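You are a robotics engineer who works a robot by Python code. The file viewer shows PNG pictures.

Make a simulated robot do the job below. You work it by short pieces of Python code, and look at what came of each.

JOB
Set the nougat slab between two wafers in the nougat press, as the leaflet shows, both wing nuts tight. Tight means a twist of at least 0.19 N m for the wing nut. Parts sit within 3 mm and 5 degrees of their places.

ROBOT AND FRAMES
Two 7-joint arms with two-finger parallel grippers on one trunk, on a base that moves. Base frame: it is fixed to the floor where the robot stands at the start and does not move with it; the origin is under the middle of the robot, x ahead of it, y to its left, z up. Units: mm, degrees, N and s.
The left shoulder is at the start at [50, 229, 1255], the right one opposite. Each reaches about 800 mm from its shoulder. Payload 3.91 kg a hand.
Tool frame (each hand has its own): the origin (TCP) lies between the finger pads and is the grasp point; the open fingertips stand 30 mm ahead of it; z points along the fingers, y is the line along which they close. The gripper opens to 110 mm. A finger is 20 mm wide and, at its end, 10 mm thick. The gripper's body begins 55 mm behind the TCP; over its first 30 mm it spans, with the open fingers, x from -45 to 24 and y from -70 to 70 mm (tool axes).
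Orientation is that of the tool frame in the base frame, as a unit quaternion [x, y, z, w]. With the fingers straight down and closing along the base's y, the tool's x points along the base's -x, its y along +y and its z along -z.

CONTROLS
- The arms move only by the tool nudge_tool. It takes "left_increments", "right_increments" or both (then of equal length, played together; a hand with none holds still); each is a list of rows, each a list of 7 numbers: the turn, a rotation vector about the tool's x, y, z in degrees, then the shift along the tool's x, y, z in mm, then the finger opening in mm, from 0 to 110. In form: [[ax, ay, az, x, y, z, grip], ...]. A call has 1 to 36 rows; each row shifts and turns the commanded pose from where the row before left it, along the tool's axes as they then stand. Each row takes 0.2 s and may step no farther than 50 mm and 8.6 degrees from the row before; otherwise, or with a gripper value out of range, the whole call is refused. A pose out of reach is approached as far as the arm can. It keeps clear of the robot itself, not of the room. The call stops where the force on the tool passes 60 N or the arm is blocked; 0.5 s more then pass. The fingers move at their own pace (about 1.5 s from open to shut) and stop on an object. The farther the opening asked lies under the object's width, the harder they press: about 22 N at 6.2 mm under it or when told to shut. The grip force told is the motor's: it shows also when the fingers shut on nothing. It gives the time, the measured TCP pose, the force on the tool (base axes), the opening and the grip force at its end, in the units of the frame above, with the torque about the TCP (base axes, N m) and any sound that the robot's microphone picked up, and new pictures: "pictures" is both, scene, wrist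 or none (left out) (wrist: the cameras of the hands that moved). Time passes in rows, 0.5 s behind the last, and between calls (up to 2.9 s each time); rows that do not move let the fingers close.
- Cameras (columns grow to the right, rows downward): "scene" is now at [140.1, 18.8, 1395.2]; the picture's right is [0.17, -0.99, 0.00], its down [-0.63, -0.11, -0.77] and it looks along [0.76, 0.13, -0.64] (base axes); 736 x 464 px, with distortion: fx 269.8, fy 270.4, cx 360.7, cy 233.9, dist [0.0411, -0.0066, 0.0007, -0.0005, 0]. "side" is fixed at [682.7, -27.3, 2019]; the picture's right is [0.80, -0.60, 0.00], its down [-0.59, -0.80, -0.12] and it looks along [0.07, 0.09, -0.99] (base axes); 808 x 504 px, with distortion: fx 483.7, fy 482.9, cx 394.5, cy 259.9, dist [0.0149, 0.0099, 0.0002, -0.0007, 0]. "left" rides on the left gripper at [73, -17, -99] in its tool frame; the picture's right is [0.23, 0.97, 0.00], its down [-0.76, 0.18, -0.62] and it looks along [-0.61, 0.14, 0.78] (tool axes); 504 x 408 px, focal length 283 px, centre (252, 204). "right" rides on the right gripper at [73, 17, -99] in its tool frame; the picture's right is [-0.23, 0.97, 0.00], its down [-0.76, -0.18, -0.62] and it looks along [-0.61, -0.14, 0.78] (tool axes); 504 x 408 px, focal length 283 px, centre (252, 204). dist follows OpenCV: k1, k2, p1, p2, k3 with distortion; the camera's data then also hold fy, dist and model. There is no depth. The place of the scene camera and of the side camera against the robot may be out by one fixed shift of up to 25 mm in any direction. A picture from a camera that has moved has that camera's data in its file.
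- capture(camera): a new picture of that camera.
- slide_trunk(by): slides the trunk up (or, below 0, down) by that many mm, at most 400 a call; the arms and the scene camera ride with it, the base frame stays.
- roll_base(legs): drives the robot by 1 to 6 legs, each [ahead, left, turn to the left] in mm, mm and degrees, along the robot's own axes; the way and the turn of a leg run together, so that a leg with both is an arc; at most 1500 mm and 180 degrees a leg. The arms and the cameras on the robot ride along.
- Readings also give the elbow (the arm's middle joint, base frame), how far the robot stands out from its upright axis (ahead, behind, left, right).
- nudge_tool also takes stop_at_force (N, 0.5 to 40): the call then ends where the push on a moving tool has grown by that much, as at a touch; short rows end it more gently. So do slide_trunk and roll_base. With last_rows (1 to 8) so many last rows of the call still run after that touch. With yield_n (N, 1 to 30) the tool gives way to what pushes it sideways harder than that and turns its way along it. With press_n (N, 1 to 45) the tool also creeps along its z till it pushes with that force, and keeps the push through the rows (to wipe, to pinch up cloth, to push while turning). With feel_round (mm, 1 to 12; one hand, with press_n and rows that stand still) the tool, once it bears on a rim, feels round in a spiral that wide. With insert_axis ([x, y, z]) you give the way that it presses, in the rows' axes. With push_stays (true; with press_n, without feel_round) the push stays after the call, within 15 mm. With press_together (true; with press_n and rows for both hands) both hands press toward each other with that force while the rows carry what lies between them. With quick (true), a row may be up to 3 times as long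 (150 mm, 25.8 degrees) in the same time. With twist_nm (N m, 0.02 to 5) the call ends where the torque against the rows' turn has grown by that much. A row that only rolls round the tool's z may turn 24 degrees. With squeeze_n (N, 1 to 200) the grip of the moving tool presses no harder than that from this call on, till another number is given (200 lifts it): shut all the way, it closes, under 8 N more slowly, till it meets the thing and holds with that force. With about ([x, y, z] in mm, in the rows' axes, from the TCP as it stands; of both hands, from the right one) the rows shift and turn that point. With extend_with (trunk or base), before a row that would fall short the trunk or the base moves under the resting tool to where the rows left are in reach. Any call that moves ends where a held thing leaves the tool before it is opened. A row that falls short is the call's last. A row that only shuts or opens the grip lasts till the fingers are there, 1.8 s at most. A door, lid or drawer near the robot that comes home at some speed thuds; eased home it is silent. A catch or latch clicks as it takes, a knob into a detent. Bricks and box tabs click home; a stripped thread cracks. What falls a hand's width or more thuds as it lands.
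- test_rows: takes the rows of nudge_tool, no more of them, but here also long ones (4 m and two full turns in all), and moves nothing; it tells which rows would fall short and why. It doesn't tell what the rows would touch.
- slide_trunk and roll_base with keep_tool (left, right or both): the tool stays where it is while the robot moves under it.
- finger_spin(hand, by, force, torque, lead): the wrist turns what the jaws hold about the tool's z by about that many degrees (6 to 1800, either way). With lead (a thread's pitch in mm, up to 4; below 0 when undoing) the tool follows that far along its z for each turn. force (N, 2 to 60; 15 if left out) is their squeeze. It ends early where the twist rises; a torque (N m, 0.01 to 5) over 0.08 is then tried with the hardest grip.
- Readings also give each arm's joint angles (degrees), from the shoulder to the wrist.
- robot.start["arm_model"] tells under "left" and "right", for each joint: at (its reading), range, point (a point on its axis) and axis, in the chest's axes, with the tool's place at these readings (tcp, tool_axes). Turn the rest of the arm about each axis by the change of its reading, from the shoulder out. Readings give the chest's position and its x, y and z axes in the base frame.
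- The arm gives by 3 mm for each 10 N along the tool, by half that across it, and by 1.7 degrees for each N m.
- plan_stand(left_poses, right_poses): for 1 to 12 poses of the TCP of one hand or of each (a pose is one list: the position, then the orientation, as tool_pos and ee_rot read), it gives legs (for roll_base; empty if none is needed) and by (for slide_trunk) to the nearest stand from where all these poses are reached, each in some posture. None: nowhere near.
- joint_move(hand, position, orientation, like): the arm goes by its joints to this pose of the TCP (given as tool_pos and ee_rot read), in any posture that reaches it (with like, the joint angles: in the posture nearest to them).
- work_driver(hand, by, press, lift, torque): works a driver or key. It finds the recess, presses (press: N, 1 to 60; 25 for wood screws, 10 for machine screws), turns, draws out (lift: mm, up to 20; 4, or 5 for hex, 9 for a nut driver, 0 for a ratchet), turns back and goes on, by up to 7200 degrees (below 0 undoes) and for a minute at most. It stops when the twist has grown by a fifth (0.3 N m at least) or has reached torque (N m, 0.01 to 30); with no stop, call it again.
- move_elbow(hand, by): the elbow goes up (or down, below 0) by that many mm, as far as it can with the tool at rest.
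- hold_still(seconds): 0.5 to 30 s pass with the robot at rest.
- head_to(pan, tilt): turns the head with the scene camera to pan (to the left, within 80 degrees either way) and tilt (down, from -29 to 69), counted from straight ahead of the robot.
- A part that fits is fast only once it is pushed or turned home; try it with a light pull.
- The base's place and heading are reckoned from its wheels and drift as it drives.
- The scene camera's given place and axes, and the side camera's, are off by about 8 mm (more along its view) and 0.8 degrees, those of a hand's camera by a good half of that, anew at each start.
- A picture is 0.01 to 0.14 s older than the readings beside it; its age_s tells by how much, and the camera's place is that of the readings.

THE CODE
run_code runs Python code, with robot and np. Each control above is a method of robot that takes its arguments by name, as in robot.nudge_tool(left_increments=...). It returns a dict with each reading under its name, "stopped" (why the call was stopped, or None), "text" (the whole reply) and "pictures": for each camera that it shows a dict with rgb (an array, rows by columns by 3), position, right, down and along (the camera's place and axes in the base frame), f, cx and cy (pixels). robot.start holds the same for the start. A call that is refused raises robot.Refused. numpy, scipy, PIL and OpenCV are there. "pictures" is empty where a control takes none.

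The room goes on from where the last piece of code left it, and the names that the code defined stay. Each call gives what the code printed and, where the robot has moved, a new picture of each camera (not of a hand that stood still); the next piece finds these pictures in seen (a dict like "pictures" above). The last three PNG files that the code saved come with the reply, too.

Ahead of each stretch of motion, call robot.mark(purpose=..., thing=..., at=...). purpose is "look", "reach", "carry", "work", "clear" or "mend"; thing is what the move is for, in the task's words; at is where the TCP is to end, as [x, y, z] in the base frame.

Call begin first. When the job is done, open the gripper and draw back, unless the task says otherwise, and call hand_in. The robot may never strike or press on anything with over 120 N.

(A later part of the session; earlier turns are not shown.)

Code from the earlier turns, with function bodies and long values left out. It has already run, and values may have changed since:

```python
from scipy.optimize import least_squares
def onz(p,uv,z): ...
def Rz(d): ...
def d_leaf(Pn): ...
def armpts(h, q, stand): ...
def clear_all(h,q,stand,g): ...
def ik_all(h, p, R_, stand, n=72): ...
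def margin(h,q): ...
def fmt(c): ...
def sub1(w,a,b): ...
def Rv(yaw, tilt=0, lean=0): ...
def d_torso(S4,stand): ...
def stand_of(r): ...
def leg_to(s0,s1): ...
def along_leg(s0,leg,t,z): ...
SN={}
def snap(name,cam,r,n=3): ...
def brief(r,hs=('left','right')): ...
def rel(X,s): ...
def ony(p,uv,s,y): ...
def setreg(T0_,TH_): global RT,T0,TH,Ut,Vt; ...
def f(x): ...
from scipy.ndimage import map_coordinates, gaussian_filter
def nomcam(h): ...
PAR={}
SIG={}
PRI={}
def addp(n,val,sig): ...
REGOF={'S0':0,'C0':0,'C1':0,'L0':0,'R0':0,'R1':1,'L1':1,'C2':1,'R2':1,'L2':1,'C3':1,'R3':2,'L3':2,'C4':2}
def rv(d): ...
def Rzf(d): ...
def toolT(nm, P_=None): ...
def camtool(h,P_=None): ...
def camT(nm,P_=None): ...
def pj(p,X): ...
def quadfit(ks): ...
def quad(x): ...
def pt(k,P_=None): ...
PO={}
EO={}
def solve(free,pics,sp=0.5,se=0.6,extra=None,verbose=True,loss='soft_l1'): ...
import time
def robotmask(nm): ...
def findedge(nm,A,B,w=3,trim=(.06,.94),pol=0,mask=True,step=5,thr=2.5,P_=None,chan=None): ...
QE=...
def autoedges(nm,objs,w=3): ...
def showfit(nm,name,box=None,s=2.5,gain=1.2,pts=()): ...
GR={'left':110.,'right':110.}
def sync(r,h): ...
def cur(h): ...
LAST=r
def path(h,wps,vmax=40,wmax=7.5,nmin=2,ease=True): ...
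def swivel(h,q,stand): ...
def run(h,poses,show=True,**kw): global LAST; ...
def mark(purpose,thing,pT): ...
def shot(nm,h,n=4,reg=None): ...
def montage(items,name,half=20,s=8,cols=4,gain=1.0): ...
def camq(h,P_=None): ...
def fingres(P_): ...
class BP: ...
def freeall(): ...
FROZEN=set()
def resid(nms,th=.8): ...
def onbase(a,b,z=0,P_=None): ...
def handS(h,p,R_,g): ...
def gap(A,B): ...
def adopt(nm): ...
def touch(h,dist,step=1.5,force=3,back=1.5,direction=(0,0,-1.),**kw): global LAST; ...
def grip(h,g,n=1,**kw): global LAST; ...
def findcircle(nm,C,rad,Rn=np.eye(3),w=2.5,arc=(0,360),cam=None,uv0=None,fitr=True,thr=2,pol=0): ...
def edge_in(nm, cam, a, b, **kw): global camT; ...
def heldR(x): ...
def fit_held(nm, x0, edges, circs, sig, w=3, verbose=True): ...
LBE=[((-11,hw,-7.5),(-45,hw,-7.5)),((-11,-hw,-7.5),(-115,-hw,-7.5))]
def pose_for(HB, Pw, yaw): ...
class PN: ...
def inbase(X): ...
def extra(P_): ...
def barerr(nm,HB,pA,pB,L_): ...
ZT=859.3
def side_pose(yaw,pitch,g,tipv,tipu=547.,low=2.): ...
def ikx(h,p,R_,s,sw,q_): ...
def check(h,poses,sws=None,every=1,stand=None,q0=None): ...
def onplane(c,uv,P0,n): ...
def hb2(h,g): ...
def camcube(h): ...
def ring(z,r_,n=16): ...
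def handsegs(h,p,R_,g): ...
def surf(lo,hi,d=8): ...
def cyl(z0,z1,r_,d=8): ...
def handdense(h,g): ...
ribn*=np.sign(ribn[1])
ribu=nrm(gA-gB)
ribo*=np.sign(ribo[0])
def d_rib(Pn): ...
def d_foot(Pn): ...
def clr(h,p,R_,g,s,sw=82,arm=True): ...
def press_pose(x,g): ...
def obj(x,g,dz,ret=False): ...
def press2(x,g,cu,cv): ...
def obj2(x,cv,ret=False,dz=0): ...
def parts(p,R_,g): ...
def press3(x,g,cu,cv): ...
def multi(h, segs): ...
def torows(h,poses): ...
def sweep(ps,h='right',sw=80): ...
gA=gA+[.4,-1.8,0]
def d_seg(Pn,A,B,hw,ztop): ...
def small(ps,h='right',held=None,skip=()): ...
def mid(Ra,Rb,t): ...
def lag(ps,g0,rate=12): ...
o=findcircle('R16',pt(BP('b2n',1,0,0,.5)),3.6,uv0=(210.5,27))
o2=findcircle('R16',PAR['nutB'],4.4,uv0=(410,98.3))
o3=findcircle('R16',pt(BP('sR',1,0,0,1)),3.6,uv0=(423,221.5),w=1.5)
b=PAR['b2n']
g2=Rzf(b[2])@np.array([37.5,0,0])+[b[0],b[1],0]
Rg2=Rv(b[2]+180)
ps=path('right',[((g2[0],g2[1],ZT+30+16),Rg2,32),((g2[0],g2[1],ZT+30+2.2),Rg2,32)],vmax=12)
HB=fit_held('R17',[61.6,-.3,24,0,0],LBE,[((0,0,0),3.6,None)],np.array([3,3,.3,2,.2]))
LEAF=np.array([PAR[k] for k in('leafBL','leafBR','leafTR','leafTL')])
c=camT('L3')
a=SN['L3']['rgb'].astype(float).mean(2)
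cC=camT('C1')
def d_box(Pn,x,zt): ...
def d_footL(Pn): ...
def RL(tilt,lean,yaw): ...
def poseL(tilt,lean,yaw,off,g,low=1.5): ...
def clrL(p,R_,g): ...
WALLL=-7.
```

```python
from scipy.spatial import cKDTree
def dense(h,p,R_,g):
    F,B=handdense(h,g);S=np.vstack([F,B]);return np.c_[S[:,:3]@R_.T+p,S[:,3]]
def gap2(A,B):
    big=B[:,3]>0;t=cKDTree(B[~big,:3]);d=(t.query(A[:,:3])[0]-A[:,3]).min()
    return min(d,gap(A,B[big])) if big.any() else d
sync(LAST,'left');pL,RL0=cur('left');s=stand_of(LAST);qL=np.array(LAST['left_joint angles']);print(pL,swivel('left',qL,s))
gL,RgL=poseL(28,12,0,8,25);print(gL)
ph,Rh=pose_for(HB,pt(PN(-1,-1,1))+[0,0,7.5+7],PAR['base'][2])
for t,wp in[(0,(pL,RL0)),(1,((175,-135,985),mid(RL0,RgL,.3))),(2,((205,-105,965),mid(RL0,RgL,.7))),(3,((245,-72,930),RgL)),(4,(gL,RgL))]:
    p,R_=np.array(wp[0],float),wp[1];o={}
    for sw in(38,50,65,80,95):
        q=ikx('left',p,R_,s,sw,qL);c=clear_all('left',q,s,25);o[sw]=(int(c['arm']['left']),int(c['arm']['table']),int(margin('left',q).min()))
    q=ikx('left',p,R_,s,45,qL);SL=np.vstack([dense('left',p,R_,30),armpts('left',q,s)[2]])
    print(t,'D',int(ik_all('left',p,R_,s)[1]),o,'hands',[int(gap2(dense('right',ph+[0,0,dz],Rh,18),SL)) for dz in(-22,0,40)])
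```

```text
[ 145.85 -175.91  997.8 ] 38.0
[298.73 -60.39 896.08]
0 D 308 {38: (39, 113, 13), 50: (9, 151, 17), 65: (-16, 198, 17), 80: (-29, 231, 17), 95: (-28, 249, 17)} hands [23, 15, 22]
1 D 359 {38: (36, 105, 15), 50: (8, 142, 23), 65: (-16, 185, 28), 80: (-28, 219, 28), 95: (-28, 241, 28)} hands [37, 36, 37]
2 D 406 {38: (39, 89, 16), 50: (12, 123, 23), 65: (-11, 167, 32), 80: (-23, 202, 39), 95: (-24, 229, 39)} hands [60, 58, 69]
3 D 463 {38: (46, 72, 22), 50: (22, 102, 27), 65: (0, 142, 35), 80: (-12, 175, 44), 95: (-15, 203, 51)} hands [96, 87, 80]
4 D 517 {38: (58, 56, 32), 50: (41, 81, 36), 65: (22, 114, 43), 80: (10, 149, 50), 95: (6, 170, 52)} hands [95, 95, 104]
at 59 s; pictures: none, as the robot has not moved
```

```python
mark('reach','short frame bar',gL)
r=run('left',[(pL+[14,12,0],RL0,28)])
s=stand_of(LAST);print(fmt(clear_all('left',np.array(r['left_joint angles']),s,28)))
p0,R0_=cur('right');y0=PAR['b2n'][2]+180;y1=PAR['base'][2]+360
heldL=surf((HB[0]-207,-9,HB[2]-7.5),(HB[0]+9,9,HB[2]+7.5))
ps=path('right',[(p0+[0,0,22],R0_),(p0+[-35,0,75],Rv(y0+12)),((350,-700,985),Rv(y0+62)),((245,-600,990),Rv(y0+112)),((170,-470,990),Rv(y0+155)),(ph+[4,-22,42],Rh),(ph,Rh)],vmax=36,wmax=7.6)
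check('right',ps,sws=[80,90,100]);small(ps,held=heldL);sweep(ps,sw=90)
SL=np.vstack([dense('left',*cur('left'),30),armpts('left',np.array(r['left_joint angles']),s)[2]])
print('hands',[int(gap2(dense('right',p,R_,18),SL)) for p,R_,g in ps[-8:]],'torso',[int(d_torso(np.vstack([dense('right',p,R_,18),np.c_[heldL@R_.T+p,np.zeros(len(heldL))]]),s)) for p,R_,g in ps[::2]])
print(robot.test_rows(right_increments=torows('right',ps+[(ph-[0,0,22],Rh,0)]))['text'])
```

```text
t 60.1 stopped None stand [-174.5 -581.9   27.2 1110.6]
left tcpT [ 159.9 -164.3  999.4] q [39.3, 35.6, -16.2, 122.8, 47.6, -101.6, 19.4] elbowT [-155. -119.  922.] open 31.3 gf 0.1 F [0.1, -0.6, 0.4] M [-0.02, 0.01, 0.0]
["left joints allow a turn about the tool's z of: [210.0, -170.0]", 'stops so far: 1']
   err [ 0.1 -0.4  1.6] [-0.03  0.11  0.11] swivel 38.0
{'fing': {}, 'body': {}, 'arm': {'left': 43}}
 sw 80 rows 27 margin (10, 6) D 521 qend [ 84.   0. -81.  92. -96.  99.  39.] {'fing.table': (14, 0), 'body.back': (17, 0)}
 sw 90 rows 27 margin (18, 6) D 521 qend [ 90.   1. -88.  92. -90.  92.  39.] {'fing.table': (14, 0), 'body.back': (17, 0)}
 sw 100 rows 27 margin (20, 4) D 521 qend [ 97.   1. -95.  92. -83.  85.  39.] {'fing.table': (14, 0), 'body.back': (17, 0)}
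small {'nutA': (21, 1), 'studR': (19, 24), 'studL': (28, 26)}
{'rib': (-301, 22), 'wall': (18, 0), 'card': (104, 16), 'table': (99, 0), 'ftab': (14, 0), 'reach': (81, 0), 'forearm': (155, 26), 'elbowtab': (172, 0)}
hands [225, 198, 170, 120, 72, 38, 18, 13] torso [451, 420, 380, 321, 256, 198, 151, 116, 90, 78, 80, 100, 133, 138]
every row is in reach
at 60 s; pictures: scene, left, side
```

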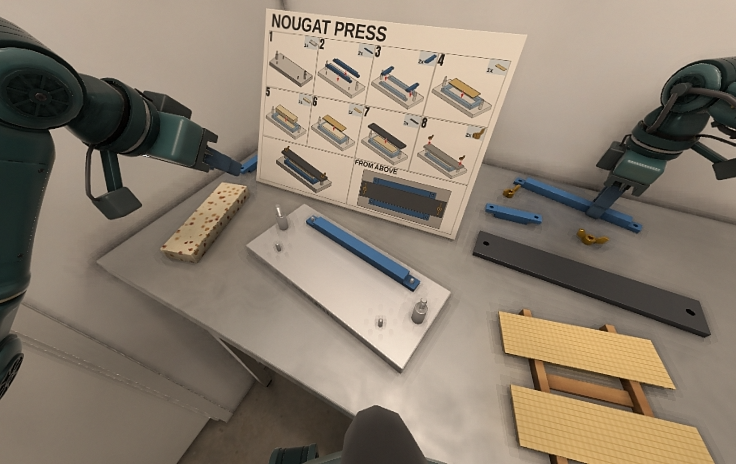

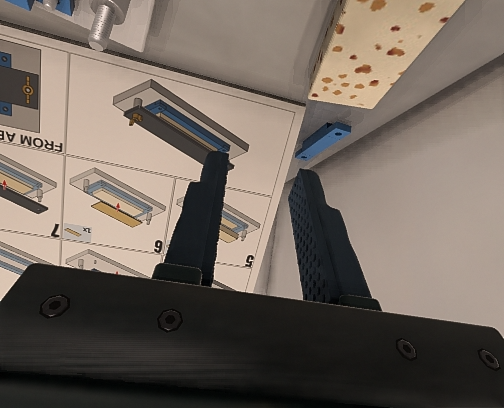

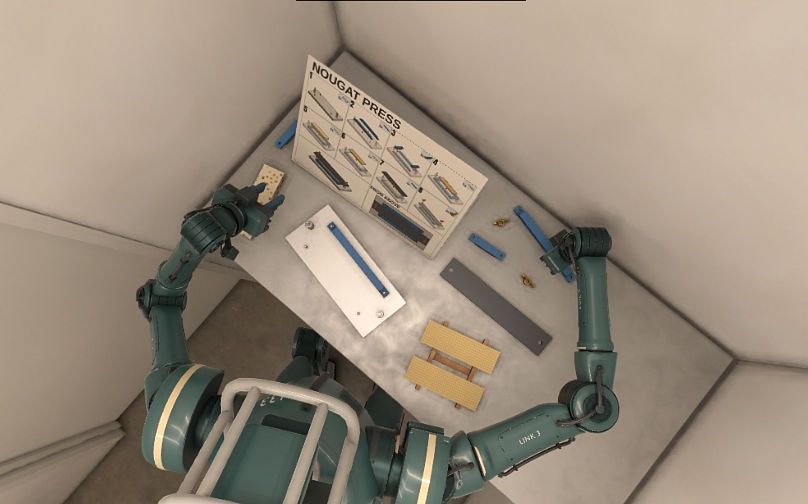

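```python
shot('L4','left')
psL=path('left',[((200,-112,975),mid(RL0,RgL,.6))],vmax=40,nmin=2);check('left',psL,sws=[38,50])
r=run('left',psL);s=stand_of(LAST);print(fmt(clear_all('left',np.array(r['left_joint angles']),s,28)));shot('L5','left')
SL=np.vstack([dense('left',*cur('left'),30),armpts('left',np.array(r['left_joint angles']),s)[2]])
hands=[int(gap2(dense('right',p,R_,18),SL)) for p,R_,g in ps[-5:]];print(hands);assert min(hands)>30
mark('carry','second long frame bar',ph-[0,0,22])
r=run('right',ps);shot('R18','right');shot('C14','scene')
showfit('R18','a.png',pts=[PN(-1,-1,1),PN(-1,1,1),PN(-1,0,2)])
```

```text
sw 38 rows 2 margin (15, 6) D 397 qend [ 46.  35. -22. 106.  44. -99.   5.] {'arm.left': (37, 0)}
 sw 50 rows 2 margin (22, 6) D 397 qend [ 52.  43. -33. 106.  52. -92.  12.] {'arm.left': (9, 0)}
t 60.9 stopped None stand [-174.7 -582.    27.2 1110.6]
left tcpT [ 199.6 -113.7  975.9] q [46.5, 35.6, -23.6, 106.6, 44.9, -98.8, 6.4] elbowT [-137. -112.  947.] open 28.5 gf 0.0 F [-0.3, -1.2, -0.3] M [-0.05, -0.02, 0.01]
["left joints allow a turn about the tool's z of: [190.0, -220.0]", 'stops so far: 1']
   err [-0.4 -1.7  0.9] [ 0.02 -0.05 -0.05] swivel 41.0
{'fing': {}, 'body': {'left': 57}, 'arm': {'left': 34}}
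[147, 103, 74, 57, 52]
t 66.7 stopped None stand [-174.4 -580.7   27.2 1114.1]
right tcpT [ 120.8 -332.6  932.9] q [89.7, 0.8, -88.0, 91.6, -90.2, 92.2, 39.4] elbowT [ 244. -608. 1112.] open 17.2 gf 22.0 F [0.5, -0.1, -0.7] M [0.06, 0.01, 0.02]
["right joints allow a turn about the tool's z of: [130.0, -210.0]", 'stops so far: 1']
   err [-0.4  1.4 -2.5] [-0.25 -0.02 -0.13] swivel 88.0
at 67 s; pictures: scene, right, left, side, a.png
```

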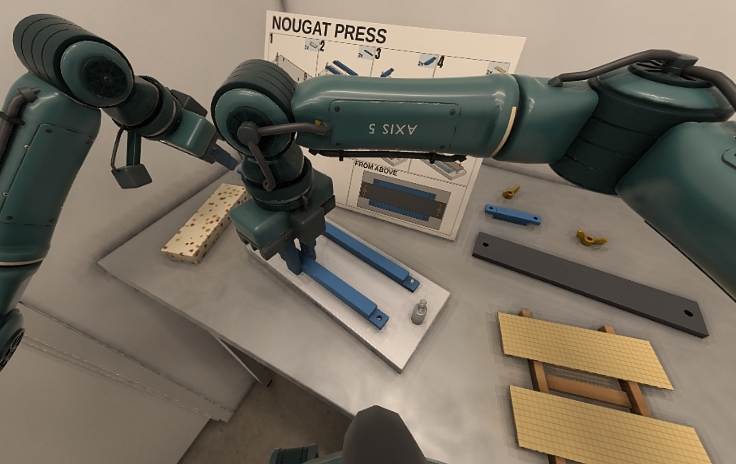

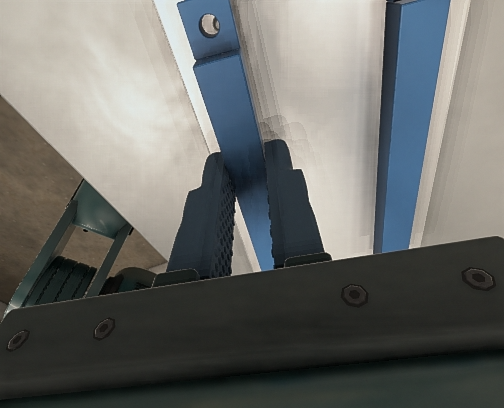

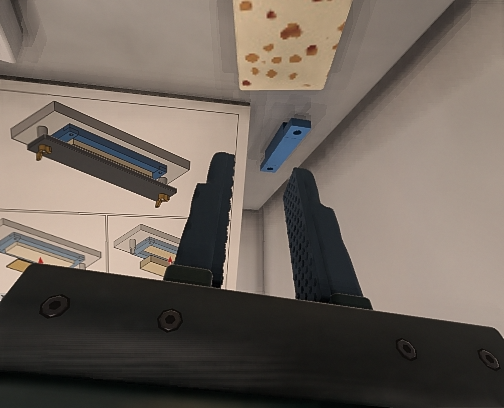

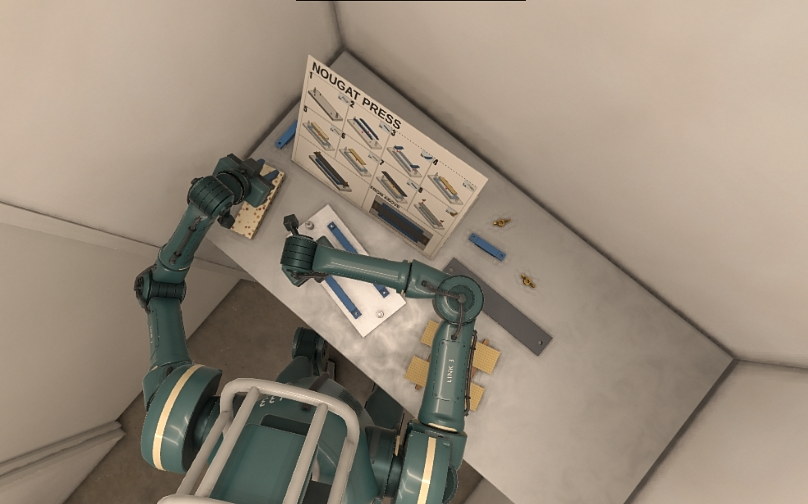

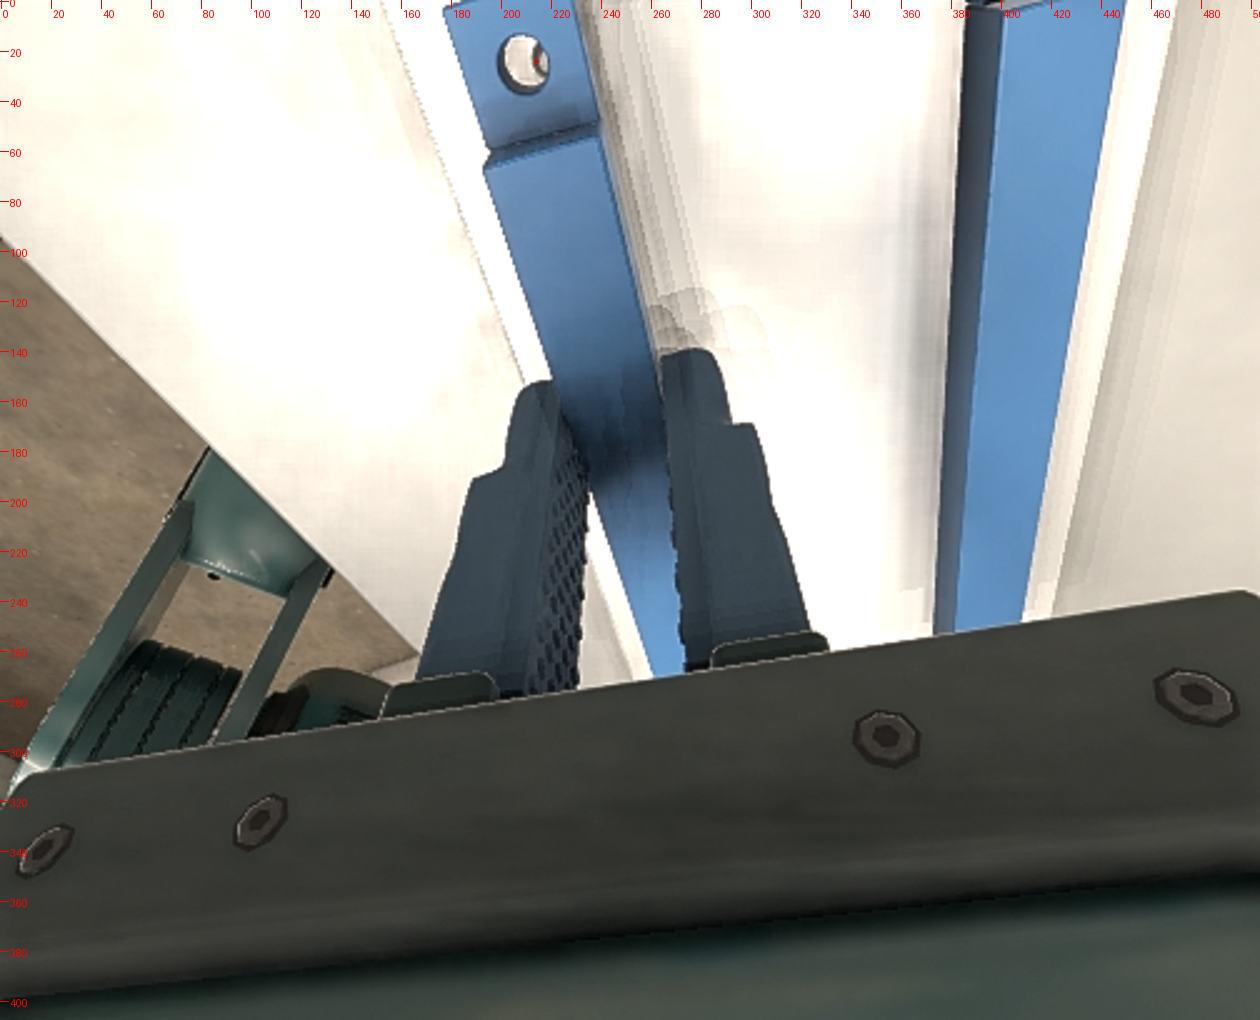

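```python
montage([('R18',(211,24)),('C14',(380,318))],'a.png',half=20,s=14,cols=2)
addp('b1p',[*onbase(0,38.29)[:2],PAR['base'][2]],[.4,.4,.15])
o1=findcircle('R18',pt(PN(-1,-1,1)),1.5,uv0=(219.5,23),w=1.5,pol=-1,fitr=False,arc=(200,330));print(o1)
o1b=findcircle('R18',pt(PN(-1,-1,.87)),3.0,uv0=(220,22.5),w=1.5,pol=1,fitr=False,arc=(130,230));print(o1b)
EO['R18']=autoedges('R18',['base'],5)+[e for e in[findedge('R18',BP('b1p',-1,1,1,1,'base'),BP('b1p',1,-1,1,1,'base'),5,mask=False,trim=(.03,.7))] if e];print(len(EO['R18']))
EO['C14']=autoedges('C14',['plate','wF','wN','base'],2)
showfit('R18','b.png',box=(140,0,480,260),s=3.5,gain=.9)
```

```text
((np.float64(218.57), np.float64(23.76)), 1.5, 0.05, 20)
((np.float64(219.97), np.float64(23.15)), 3.0, 0.1, 48)
2
at 67 s; pictures: a.png, b.png
```

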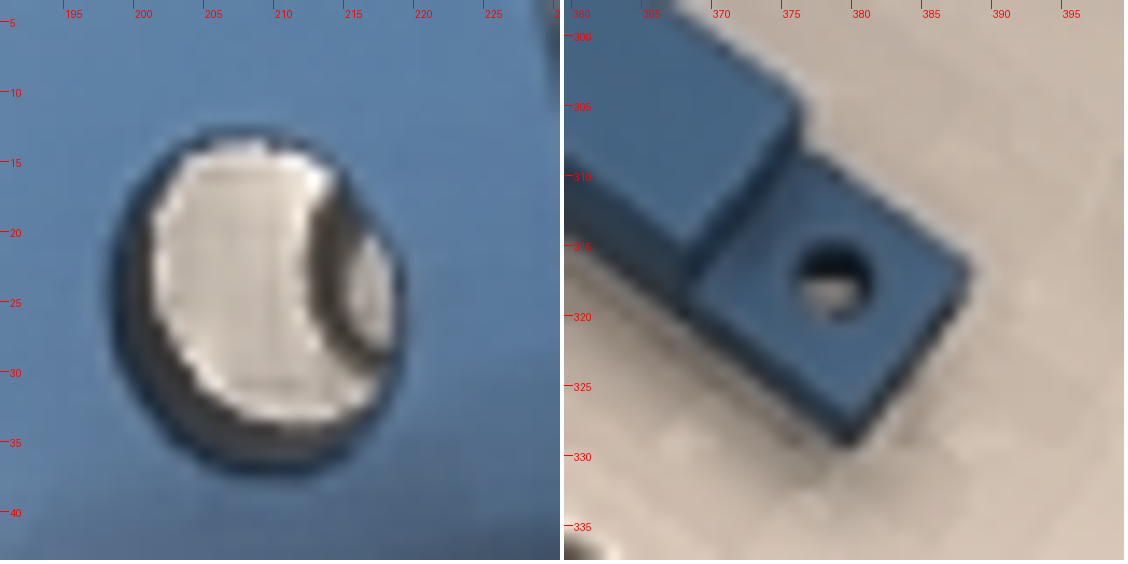

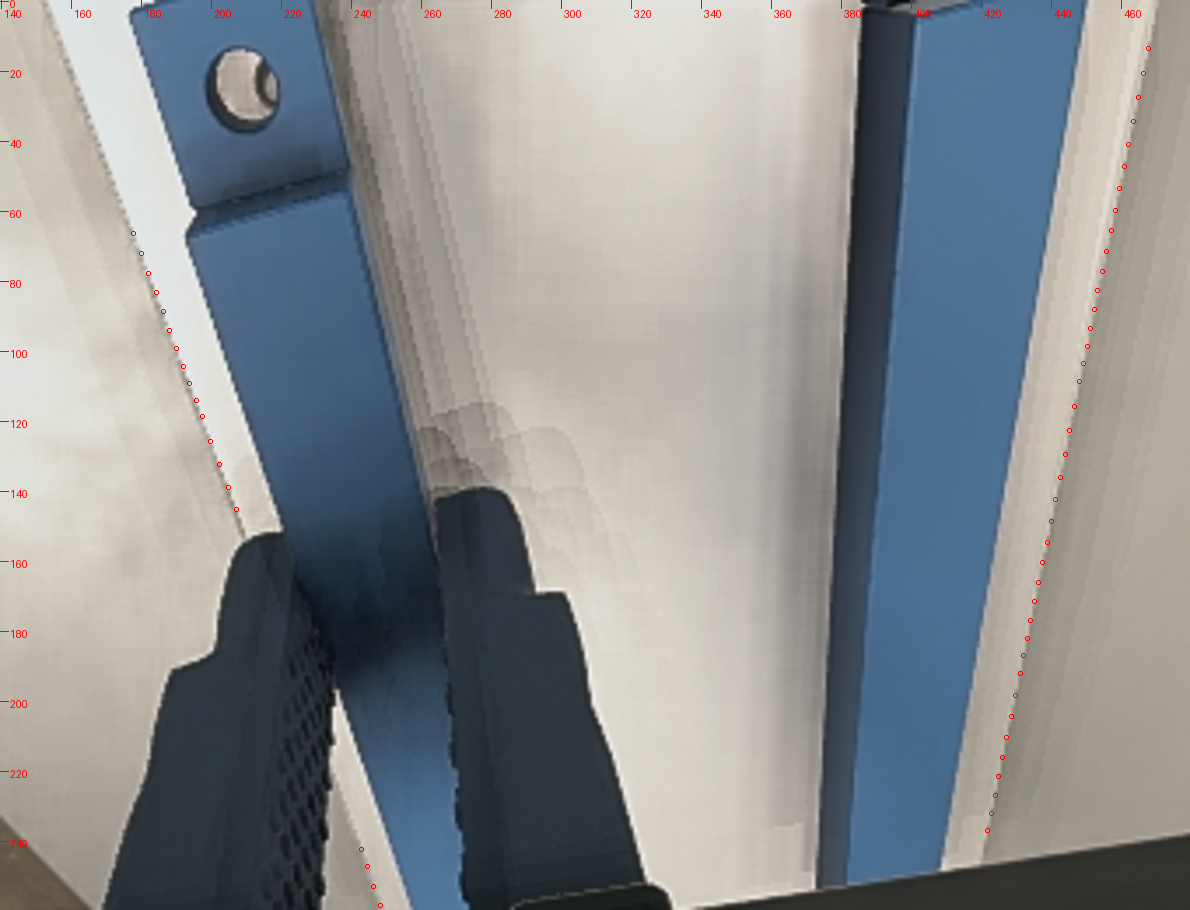

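```python
PO['R18']={PN(-1,-1,1):(218.8,23.7)}
solve(['n_R18','n_C14'],['R18','C14'],sp=.3,se=.25,verbose=False);print(PAR['n_R18']);resid(['R18'],.1)
HB=fit_held('R18',[61.6,0,24,0,0],LBE,[((0,0,0),3.6,None)],np.array([3,3,.05,2,.1]))
H1,H2=barerr('R18',HB,PN(-1,-1,1),PN(1,-1,1),PAR['bar'][0])
o=findcircle('C14',H2,3.6,uv0=(378.8,317.5),w=1.5);print(o,'scene says',inbase(onz(camT('C14'),o[0],H2[2]))-inbase(pt(PN(1,-1,1))))
adopt('R18')
ph,Rh=pose_for(HB,pt(PN(-1,-1,1))+[0,0,7.5+2.5],PAR['base'][2]);print(ph-cur('right')[0])
r=run('right',path('right',[(ph,Rh)],nmin=2));shot('R19','right');shot('C15','scene')
o1=findcircle('R19',pt(PN(-1,-1,1)),1.5,w=3,pol=-1);print(o1,pj(camT('R19'),pt(PN(-1,-1,1))))
montage([('R19',(211,24)),('C15',(380,318))],'a.png',half=20,s=14,cols=2)
```

```text
[-2.27  0.2   0.37  0.02  0.02 -0.02]
R18 {PN(-1, -1, 1): [1.3, -0.1]} [0.05, -0.02]
held [61.36  0.13 23.98  0.09 -0.04] +- [0.07 0.08 0.05 0.1  0.11] cost 8.4 [21, 36] [(np.float64(3.65), 0.16, 42)]
near hole - pin [-1.29 -2.7  11.91] far hole - pin [-1.28 -3.06 12.54]
((np.float64(378.86), np.float64(317.78)), np.float64(3.69), 0.06, 48) scene says [-0.71 -2.79 12.54]
adopt shift [-2.6   2.14 -2.45] [-0.16 -0.06 -0.1 ]
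[ 2.52 -1.91 -2.11]
t 67.5 stopped None stand [-174.4 -580.8   27.2 1114.1]
right tcpT [ 123.  -335.9  931.1] q [89.5, 1.4, -88.2, 91.9, -90.4, 92.0, 39.2] elbowT [ 245. -608. 1112.] open 17.2 gf 22.2 F [0.1, 0.5, -0.6] M [0.01, 0.02, -0.01]
["right joints allow a turn about the tool's z of: [130.0, -210.0]", 'stops so far: 1']
   err [ 1.9 -2.2  0.3] [-0.19  0.04 -0.22] swivel 88.0
((np.float64(206.76), np.float64(23.33)), np.float64(2.16), 0.26, 31) [[205.37  20.27]]
at 68 s; pictures: scene, right, side, a.png
```

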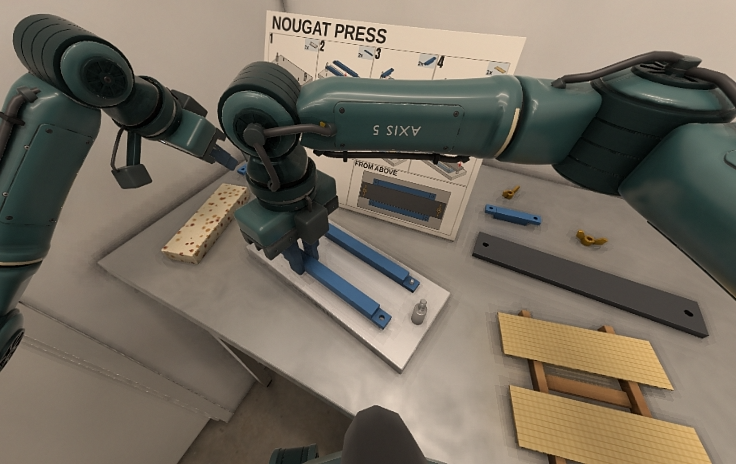

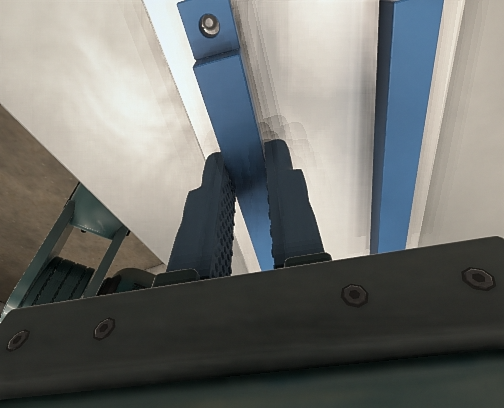

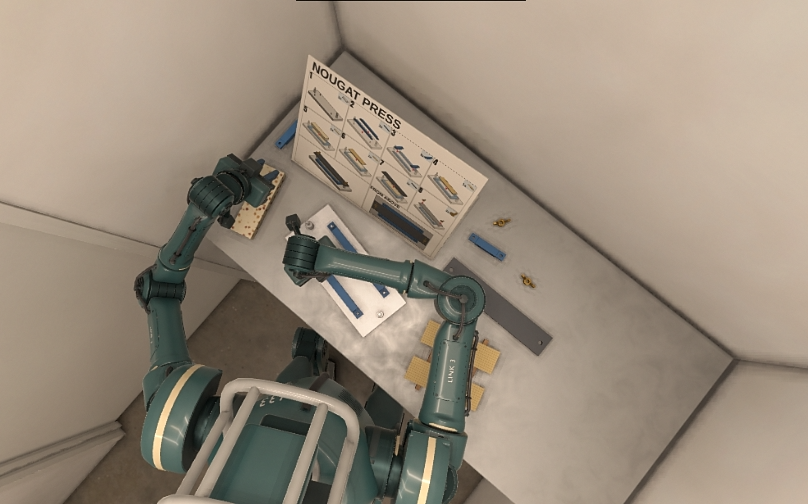

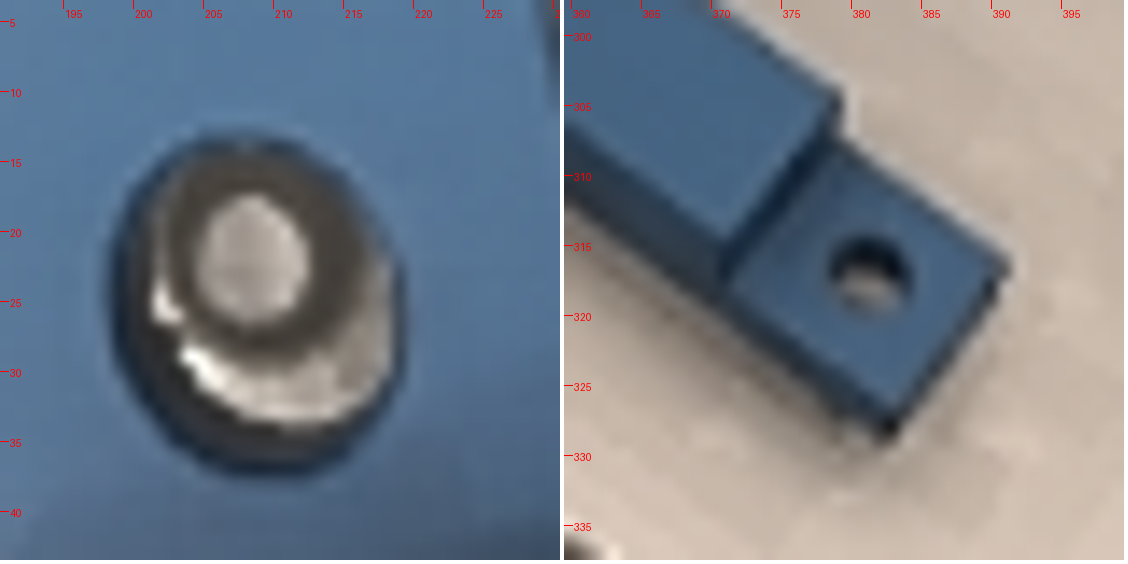

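```python
o1=findcircle('R19',pt(PN(-1,-1,1)),1.5,uv0=(208.5,22),w=1.5,pol=-1);print(o1)
PO['R19']={PN(-1,-1,1):o1[0]};solve(['n_R19'],['R19'],sp=.15,verbose=False)
EO['R19']=autoedges('R19',['base'],3);EO['C15']=autoedges('C15',['plate','wF','wN','base'],2)
solve(['n_R19','n_C15'],['R19','C15'],sp=.12,se=.4,verbose=False);print(PAR['n_R19']);resid(['R19'],.1)
H1,H2=barerr('R19',HB,PN(-1,-1,1),PN(1,-1,1),PAR['bar'][0])
o=findcircle('C15',H2,3.6,uv0=(381.3,317),w=1.5);print(o,'scene says',inbase(onz(camT('C15'),o[0],H2[2]))-inbase(pt(PN(1,-1,1))))
e=pt(PN(-1,-1,1))-H1;e[2]=0;print('correction',e)
def seat(h,corr,depth,force=7,step=2.):
    global LAST
    p,R_=cur(h);g=GR[h];n=int(np.ceil((depth-1)/step))
    ps=[(p+corr+[0,0,-1],R_,g)]+[(p+corr+[0,0,-1-(depth-1)*(i+1)/n],R_,g) for i in range(n)]
    return run(h,ps,stop_at_force=force)
if np.linalg.norm(e)<2:
    r=seat('right',e*.8,19);shot('R20','right');shot('C16','scene')
    montage([('R20',(211,24)),('C16',(380,322))],'a.png',half=20,s=14,cols=2)
```

```text
((np.float64(208.63), np.float64(22.11)), np.float64(1.43), 0.1, 48)
[-1.18  0.79 -0.05  0.    0.08 -0.05]
R19 {PN(-1, -1, 1): [0.3, -0.0]} [0.39, -0.09]
near hole - pin [0.36 1.15 9.96] far hole - pin [ 0.37  0.28 10.52]
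((np.float64(381.36), np.float64(317.28)), np.float64(3.69), 0.06, 45) scene says [ 0.98  0.32 10.52]
correction [-1.06  0.58  0.  ]
t 69.8 stopped None stand [-174.7 -581.    27.2 1114.2]
right tcpT [ 122.8 -334.5  915.2] q [88.0, 1.5, -89.6, 92.0, -92.0, 90.3, 39.2] elbowT [ 245. -610. 1102.] open 17.2 gf 22.0 F [0.6, -0.2, 4.5] M [-0.1, -0.07, 0.01]
["right joints allow a turn about the tool's z of: [130.0, -210.0]", 'stops so far: 1']
   err [ 2.5 -1.3  3.4] [ 0.16  0.13 -0.22] swivel 88.0
at 70 s; pictures: scene, right, side, a.png
```

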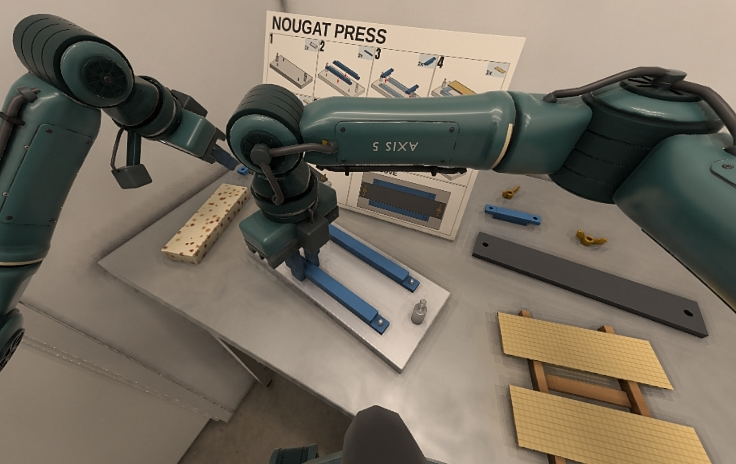

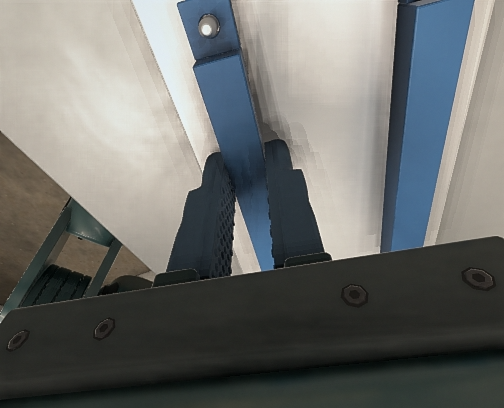

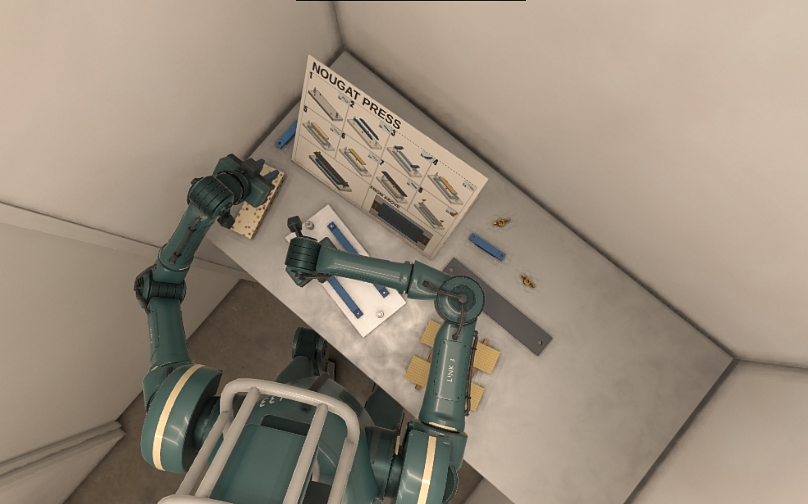

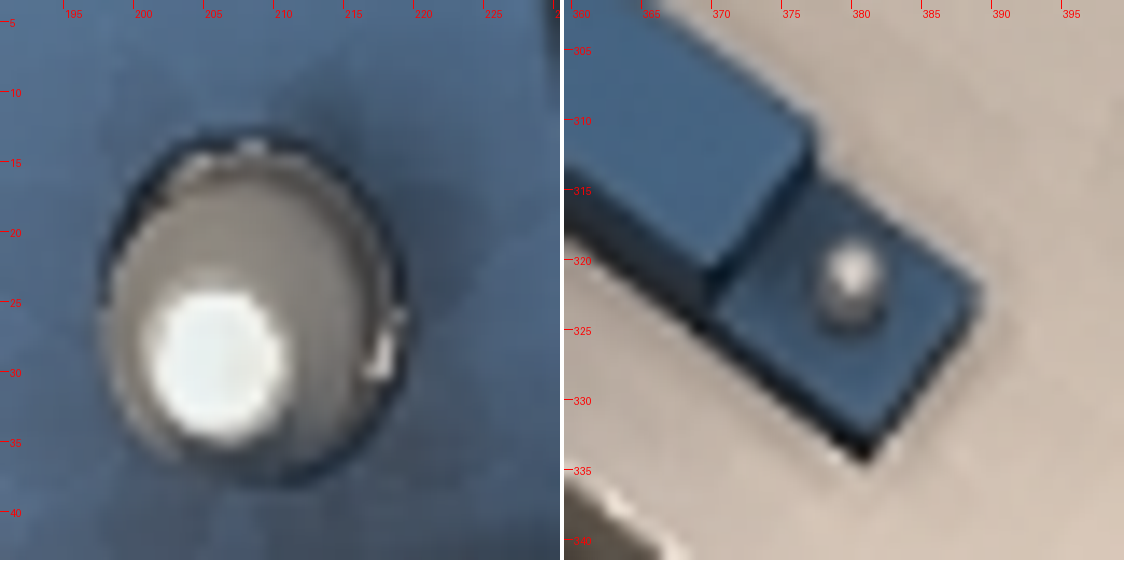

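```python
def d_rib(Pn):
    q=Pn-gA;a=np.maximum(np.abs(q@ribn-1.5)-1.5,0);b=q@ribo
    return np.where(q@ribu<-175,999,np.where((b<0)&(a==0),b,np.hypot(a,np.maximum(b,0))))
def tippose(tip,R_): return np.array(tip,float)-30*R_[:,2]
p0,R0_=cur('right');b=PAR['sR'];Rs_=Rv(b[2],-15)
tipR=Rzf(b[2])@np.array([4.,0,0])+[b[0],b[1],ZT+2+2.6];gR=tippose(tipR,Rs_);print(gR)
ps=path('right',[(p0+[0,0,20],R0_,34),(p0+[15,-35,68],R0_,34),((215,-530,990),Rv(-95,-8)),((335,-630,975),Rv(-87,-14)),(gR+[0,-8,38],Rs_)],vmax=40)
check('right',ps,sws=[88]);small(ps);sweep(ps+[(gR,Rs_,34)],sw=88)
mark('clear','second long frame bar',p0+[0,0,60]);r=grip('right',30)
mark('reach','short frame bar',gR)
r=run('right',ps);shot('R21','right');shot('C17','scene')
showfit('R21','a.png',pts=[BP('sR',1,0,0,1),BP('sR',-1,0,0,1),'nutA','nutB','plH1'])
```

```text
[ 409.84 -609.54  892.88]
 sw 88 rows 14 margin (18, 6) D 452 qend [ 86.  60. -84.  92. -83.  80. -37.] {'fing.table': (36, 0), 'body.leaf': (34, 13)}
small {'sR': (24, 13)}
{'rib': (108, 9), 'wall': (102, 13), 'card': (27, 14), 'table': (79, 14), 'ftab': (2, 14), 'reach': (148, 14), 'forearm': (139, 14), 'elbowtab': (158, 14)}
t 70.8 stopped None stand [-174.5 -580.8   27.2 1114.1]
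right tcpT [ 122.9 -334.7  915.2] q [88.0, 1.5, -89.6, 92.1, -92.0, 90.3, 39.2] elbowT [ 245. -610. 1102.] open 30.4 gf 0.1 F [0.5, 0.3, -0.7] M [-0.02, 0.0, 0.02]
["right joints allow a turn about the tool's z of: [130.0, -210.0]", 'stops so far: 1']
t 74.1 stopped None stand [-174.8 -582.    27.2 1103.6]
right tcpT [ 414.1 -618.9  931.6] q [81.8, 59.2, -76.6, 91.4, -85.1, 84.6, -37.3] elbowT [ 247. -911. 1084.] open 34.1 gf 0.1 F [0.0, -0.4, 0.9] M [-0.01, -0.02, 0.0]
["right joints allow a turn about the tool's z of: [210.0, -130.0]", 'stops so far: 1']
   err [ 4.3 -1.4  0.7] [-0.11  0.03 -0.02] swivel 83.0
at 74 s; pictures: scene, right, side, a.png
```

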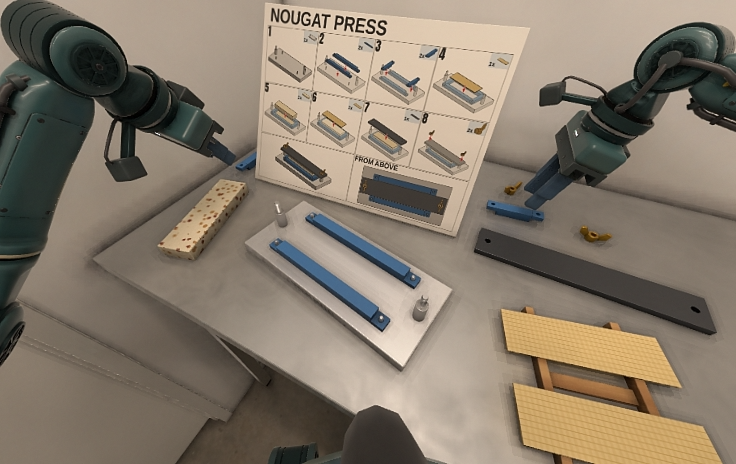

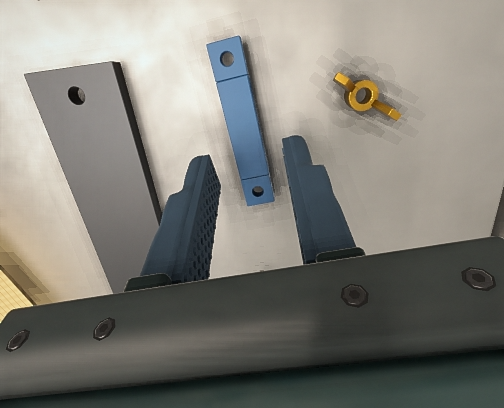

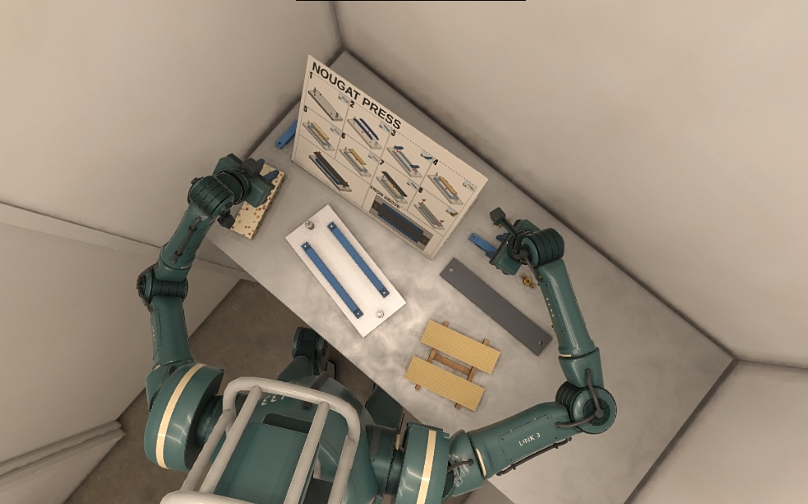

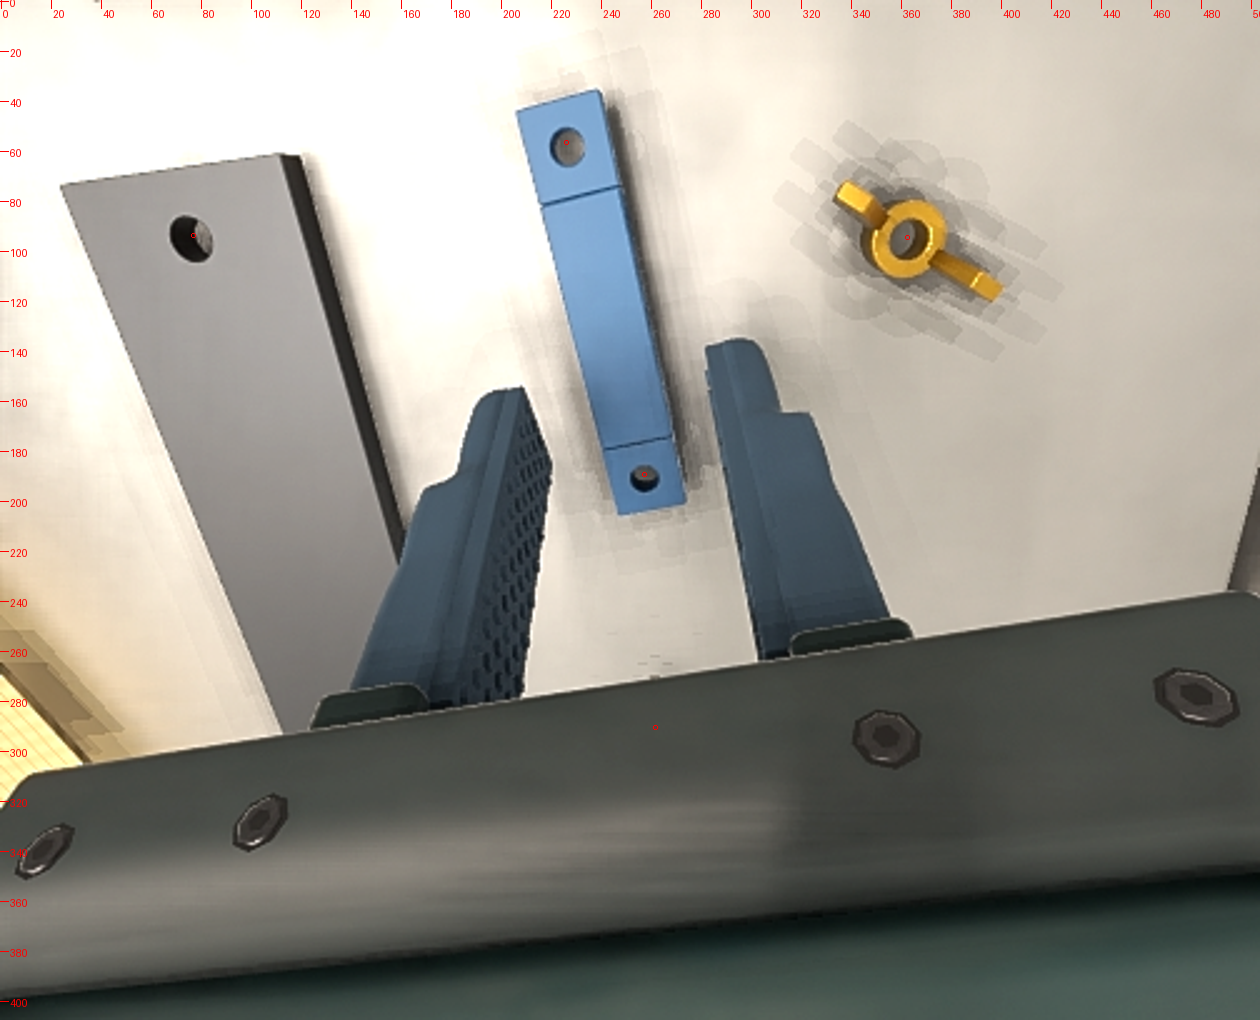

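```python
fs={BP('sR',-1,0,0,1):(3.6,(226.3,58)),BP('sR',1,0,0,1):(3.6,(257,190.5)),'nutA':(4.4,(361.5,94.5)),'plH1':(4.7,(76,95))}
PO['R21']={}
for k,(r_,u0) in fs.items(): o=findcircle('R21',pt(k),r_,uv0=u0,w=1.8);print(k,o);PO['R21'][k]=o[0]
PO['R21'].update({'plA':(23.3,73.7),'plB':(111.3,60.8)})
solve(['n_R21'],['R21'],verbose=False);EO['R21']=autoedges('R21',['plate'],2)
EO['C17']=autoedges('C17',list(QE),2)
def allpics(): return [n for n in REGOF if PO.get(n) or EO.get(n)]
def freeall(): 
    ap=allpics();return [n for n in PAR if n not in FROZEN and (not n.startswith('n_') or n[2:] in ap)]
from scipy.sparse import lil_matrix
def solve(free,pics,sp=0.5,se=0.25,extra=None,verbose=True,loss='soft_l1'):
    sizes=[len(PAR[n]) for n in free];idx=np.r_[0,np.cumsum(sizes)]
    def unpack(x):
        P_=dict(PAR)
        for i,n in enumerate(free): P_[n]=x[idx[i]:idx[i+1]]
        return P_
    def blocks(x):
        P_=unpack(x);rs=[(P_[n]-PRI[n])/SIG[n] for n in free];cache={}
        def g(k):
            if k not in cache: cache[k]=pt(k,P_)
            return cache[k]
        for nm in pics:
            c=camT(nm,P_);q=[np.zeros(0)]
            if PO.get(nm):
                ks=list(PO[nm]);q.append(((pj(c,np.array([g(k) for k in ks]))-np.array([PO[nm][k] for k in ks]))/sp).ravel())
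            for A,B,t,uv,n in EO.get(nm,[]):
                a,b=g(A),g(B);q.append(((pj(c,a+t[:,None]*(b-a))-uv)*n).sum(1)/se*min(1,np.sqrt(4/len(t))))
            rs.append(np.concatenate(q))
        if extra: rs.append(extra(P_))
        return rs
    f=lambda x:np.concatenate(blocks(x))
    x0=np.concatenate([PAR[n] for n in free]);off=np.r_[0,np.cumsum([len(b) for b in blocks(x0)])]
    nf=[i for i,n in enumerate(free) if n.startswith('n_')];oth=[j for i,n in enumerate(free) if not n.startswith('n_') for j in range(idx[i],idx[i+1])]
    def jac(x):
        f0=f(x);J=np.zeros((len(f0),len(x)));h=1e-4
        for j in oth: y=x.copy();y[j]+=h;J[:,j]=(f(y)-f0)/h
        if nf:
            for k in range(6):
                y=x.copy();y[[idx[i]+k for i in nf]]+=h;d=(f(y)-f0)/h
                for i in nf:
                    J[off[i]:off[i+1],idx[i]+k]=d[off[i]:off[i+1]]
                    if free[i][2:] in pics: b=len(free)+pics.index(free[i][2:]);J[off[b]:off[b+1],idx[i]+k]=d[off[b]:off[b+1]]
        return J
    so=least_squares(f,x0,jac=jac,loss=loss,x_scale='jac',max_nfev=25,ftol=1e-5)
    PAR.update(unpack(so.x))
    if verbose:
        cov=np.sqrt(np.diag(np.linalg.inv(so.jac.T@so.jac)));print('cost',round(so.cost,1),'n',len(so.fun))
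        for i,n in enumerate(free):
            if (verbose is True and not n.startswith('n_')) or (verbose is not True and n in verbose): print(n,PAR[n],'+-',cov[idx[i]:idx[i+1]])
    return so
t0=time.time();so=solve(freeall(),allpics(),extra=extra,verbose=['m_right','m_left','zt','bar','base','pins','studs','sR','sL','plate','reg2','n_R21','nutA','nutB']);print(time.time()-t0);resid(['R21'],.4)
setreg(PAR['reg2'][:2],PAR['reg2'][2]);ZT=PAR['zt'][0];adopt('R21')
b=PAR['sR'];Rs_=Rv(b[2],-15);tipR=Rzf(b[2])@np.array([3.,0,0])+[b[0],b[1],ZT+2+2.6];gR=tippose(tipR,Rs_)
r=run('right',path('right',[(gR+[0,-1,16],Rs_,30),(gR,Rs_,30)],vmax=14));r=grip('right',0);shot('R22','right')
```

```text
BP('sR', -1, 0, 0, 1) ((np.float64(226.52), np.float64(58.55)), np.float64(3.77), 0.02, 48)
BP('sR', 1, 0, 0, 1) ((np.float64(257.36), np.float64(190.93)), np.float64(3.64), 0.09, 48)
nutA ((np.float64(363.1), np.float64(95.38)), np.float64(4.35), 0.1, 48)
plH1 ((np.float64(76.14), np.float64(95.3)), np.float64(5.08), 0.09, 48)
cost 246.5 n 5141
m_left [ 3.94 -4.15  5.35 -0.33  0.47 -0.  ] +- [0.34 0.3  0.57 0.09 0.08 0.05]
m_right [-1.13  0.48  4.96  0.34 -0.13 -0.24] +- [0.26 0.2  0.54 0.06 0.06 0.05]
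reg2 [385.09 473.46  14.97] +- [0.88 0.87 0.05]
base [ 151.05 -378.97 -101.45  299.01  128.87  882.01] +- [0.77 0.77 0.07 0.41 0.24 0.54]
plate [ 312.85 -700.82  -89.9   294.54   53.78  869.12] +- [0.87 0.83 0.08 0.37 0.28 0.55]
zt [859.54] +- [0.59]
bar [198.01  76.46  17.58  15.36] +- [0.34 0.23 0.06 0.38]
sR [ 408.07 -598.37  -83.96] +- [0.89 0.87 0.13]
sL [321.11 -55.73  -0.12] +- [1.21 1.16 0.56]
nutA [ 476.32 -587.59  869.61] +- [0.96 0.93 0.97]
nutB [ 405.82 -722.05  869.96] +- [0.94 0.88 0.64]
pins [99.   38.23 15.2 ] +- [0.17 0.12 0.28]
studs [131.96  28.82  48.11] +- [0.25 1.32 0.44]
n_R21 [-0.08  0.56 -0.49  0.01 -0.01  0.01] +- [0.35 0.35 0.45 0.06 0.06 0.05]
29.959361791610718
R21 {BP('sR', -1, 0, 0, 1): [-0.3, -0.5], 'plA': [-0.4, -0.3]} [-0.03, -0.05]
adopt shift [3.39 0.1  0.21] [-0.1  -0.03  0.02]
t 75.1 stopped None stand [-175.4 -582.2   27.2 1103.6]
right tcpT [ 407.9 -610.3  894.3] q [77.6, 58.6, -77.7, 91.9, -87.1, 79.7, -37.0] elbowT [ 246. -908. 1070.] open 30.4 gf 0.1 F [0.8, 0.7, 0.2] M [0.0, -0.01, 0.01]
["right joints allow a turn about the tool's z of: [210.0, -130.0]", 'stops so far: 1']
   err [-1.3 -1.3  1.2] [0.22 0.17 0.05] swivel 84.0
t 75.9 stopped None stand [-175.5 -582.3   27.2 1103.6]
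right tcpT [ 409.4 -610.5  893.8] q [77.6, 58.6, -77.7, 91.9, -87.0, 79.7, -37.2] elbowT [ 246. -908. 1070.] open 17.0 gf 21.9 F [0.2, -0.1, 0.9] M [0.0, -0.01, -0.03]
["right joints allow a turn about the tool's z of: [210.0, -130.0]", 'stops so far: 1']
at 76 s; pictures: scene, right, side
```

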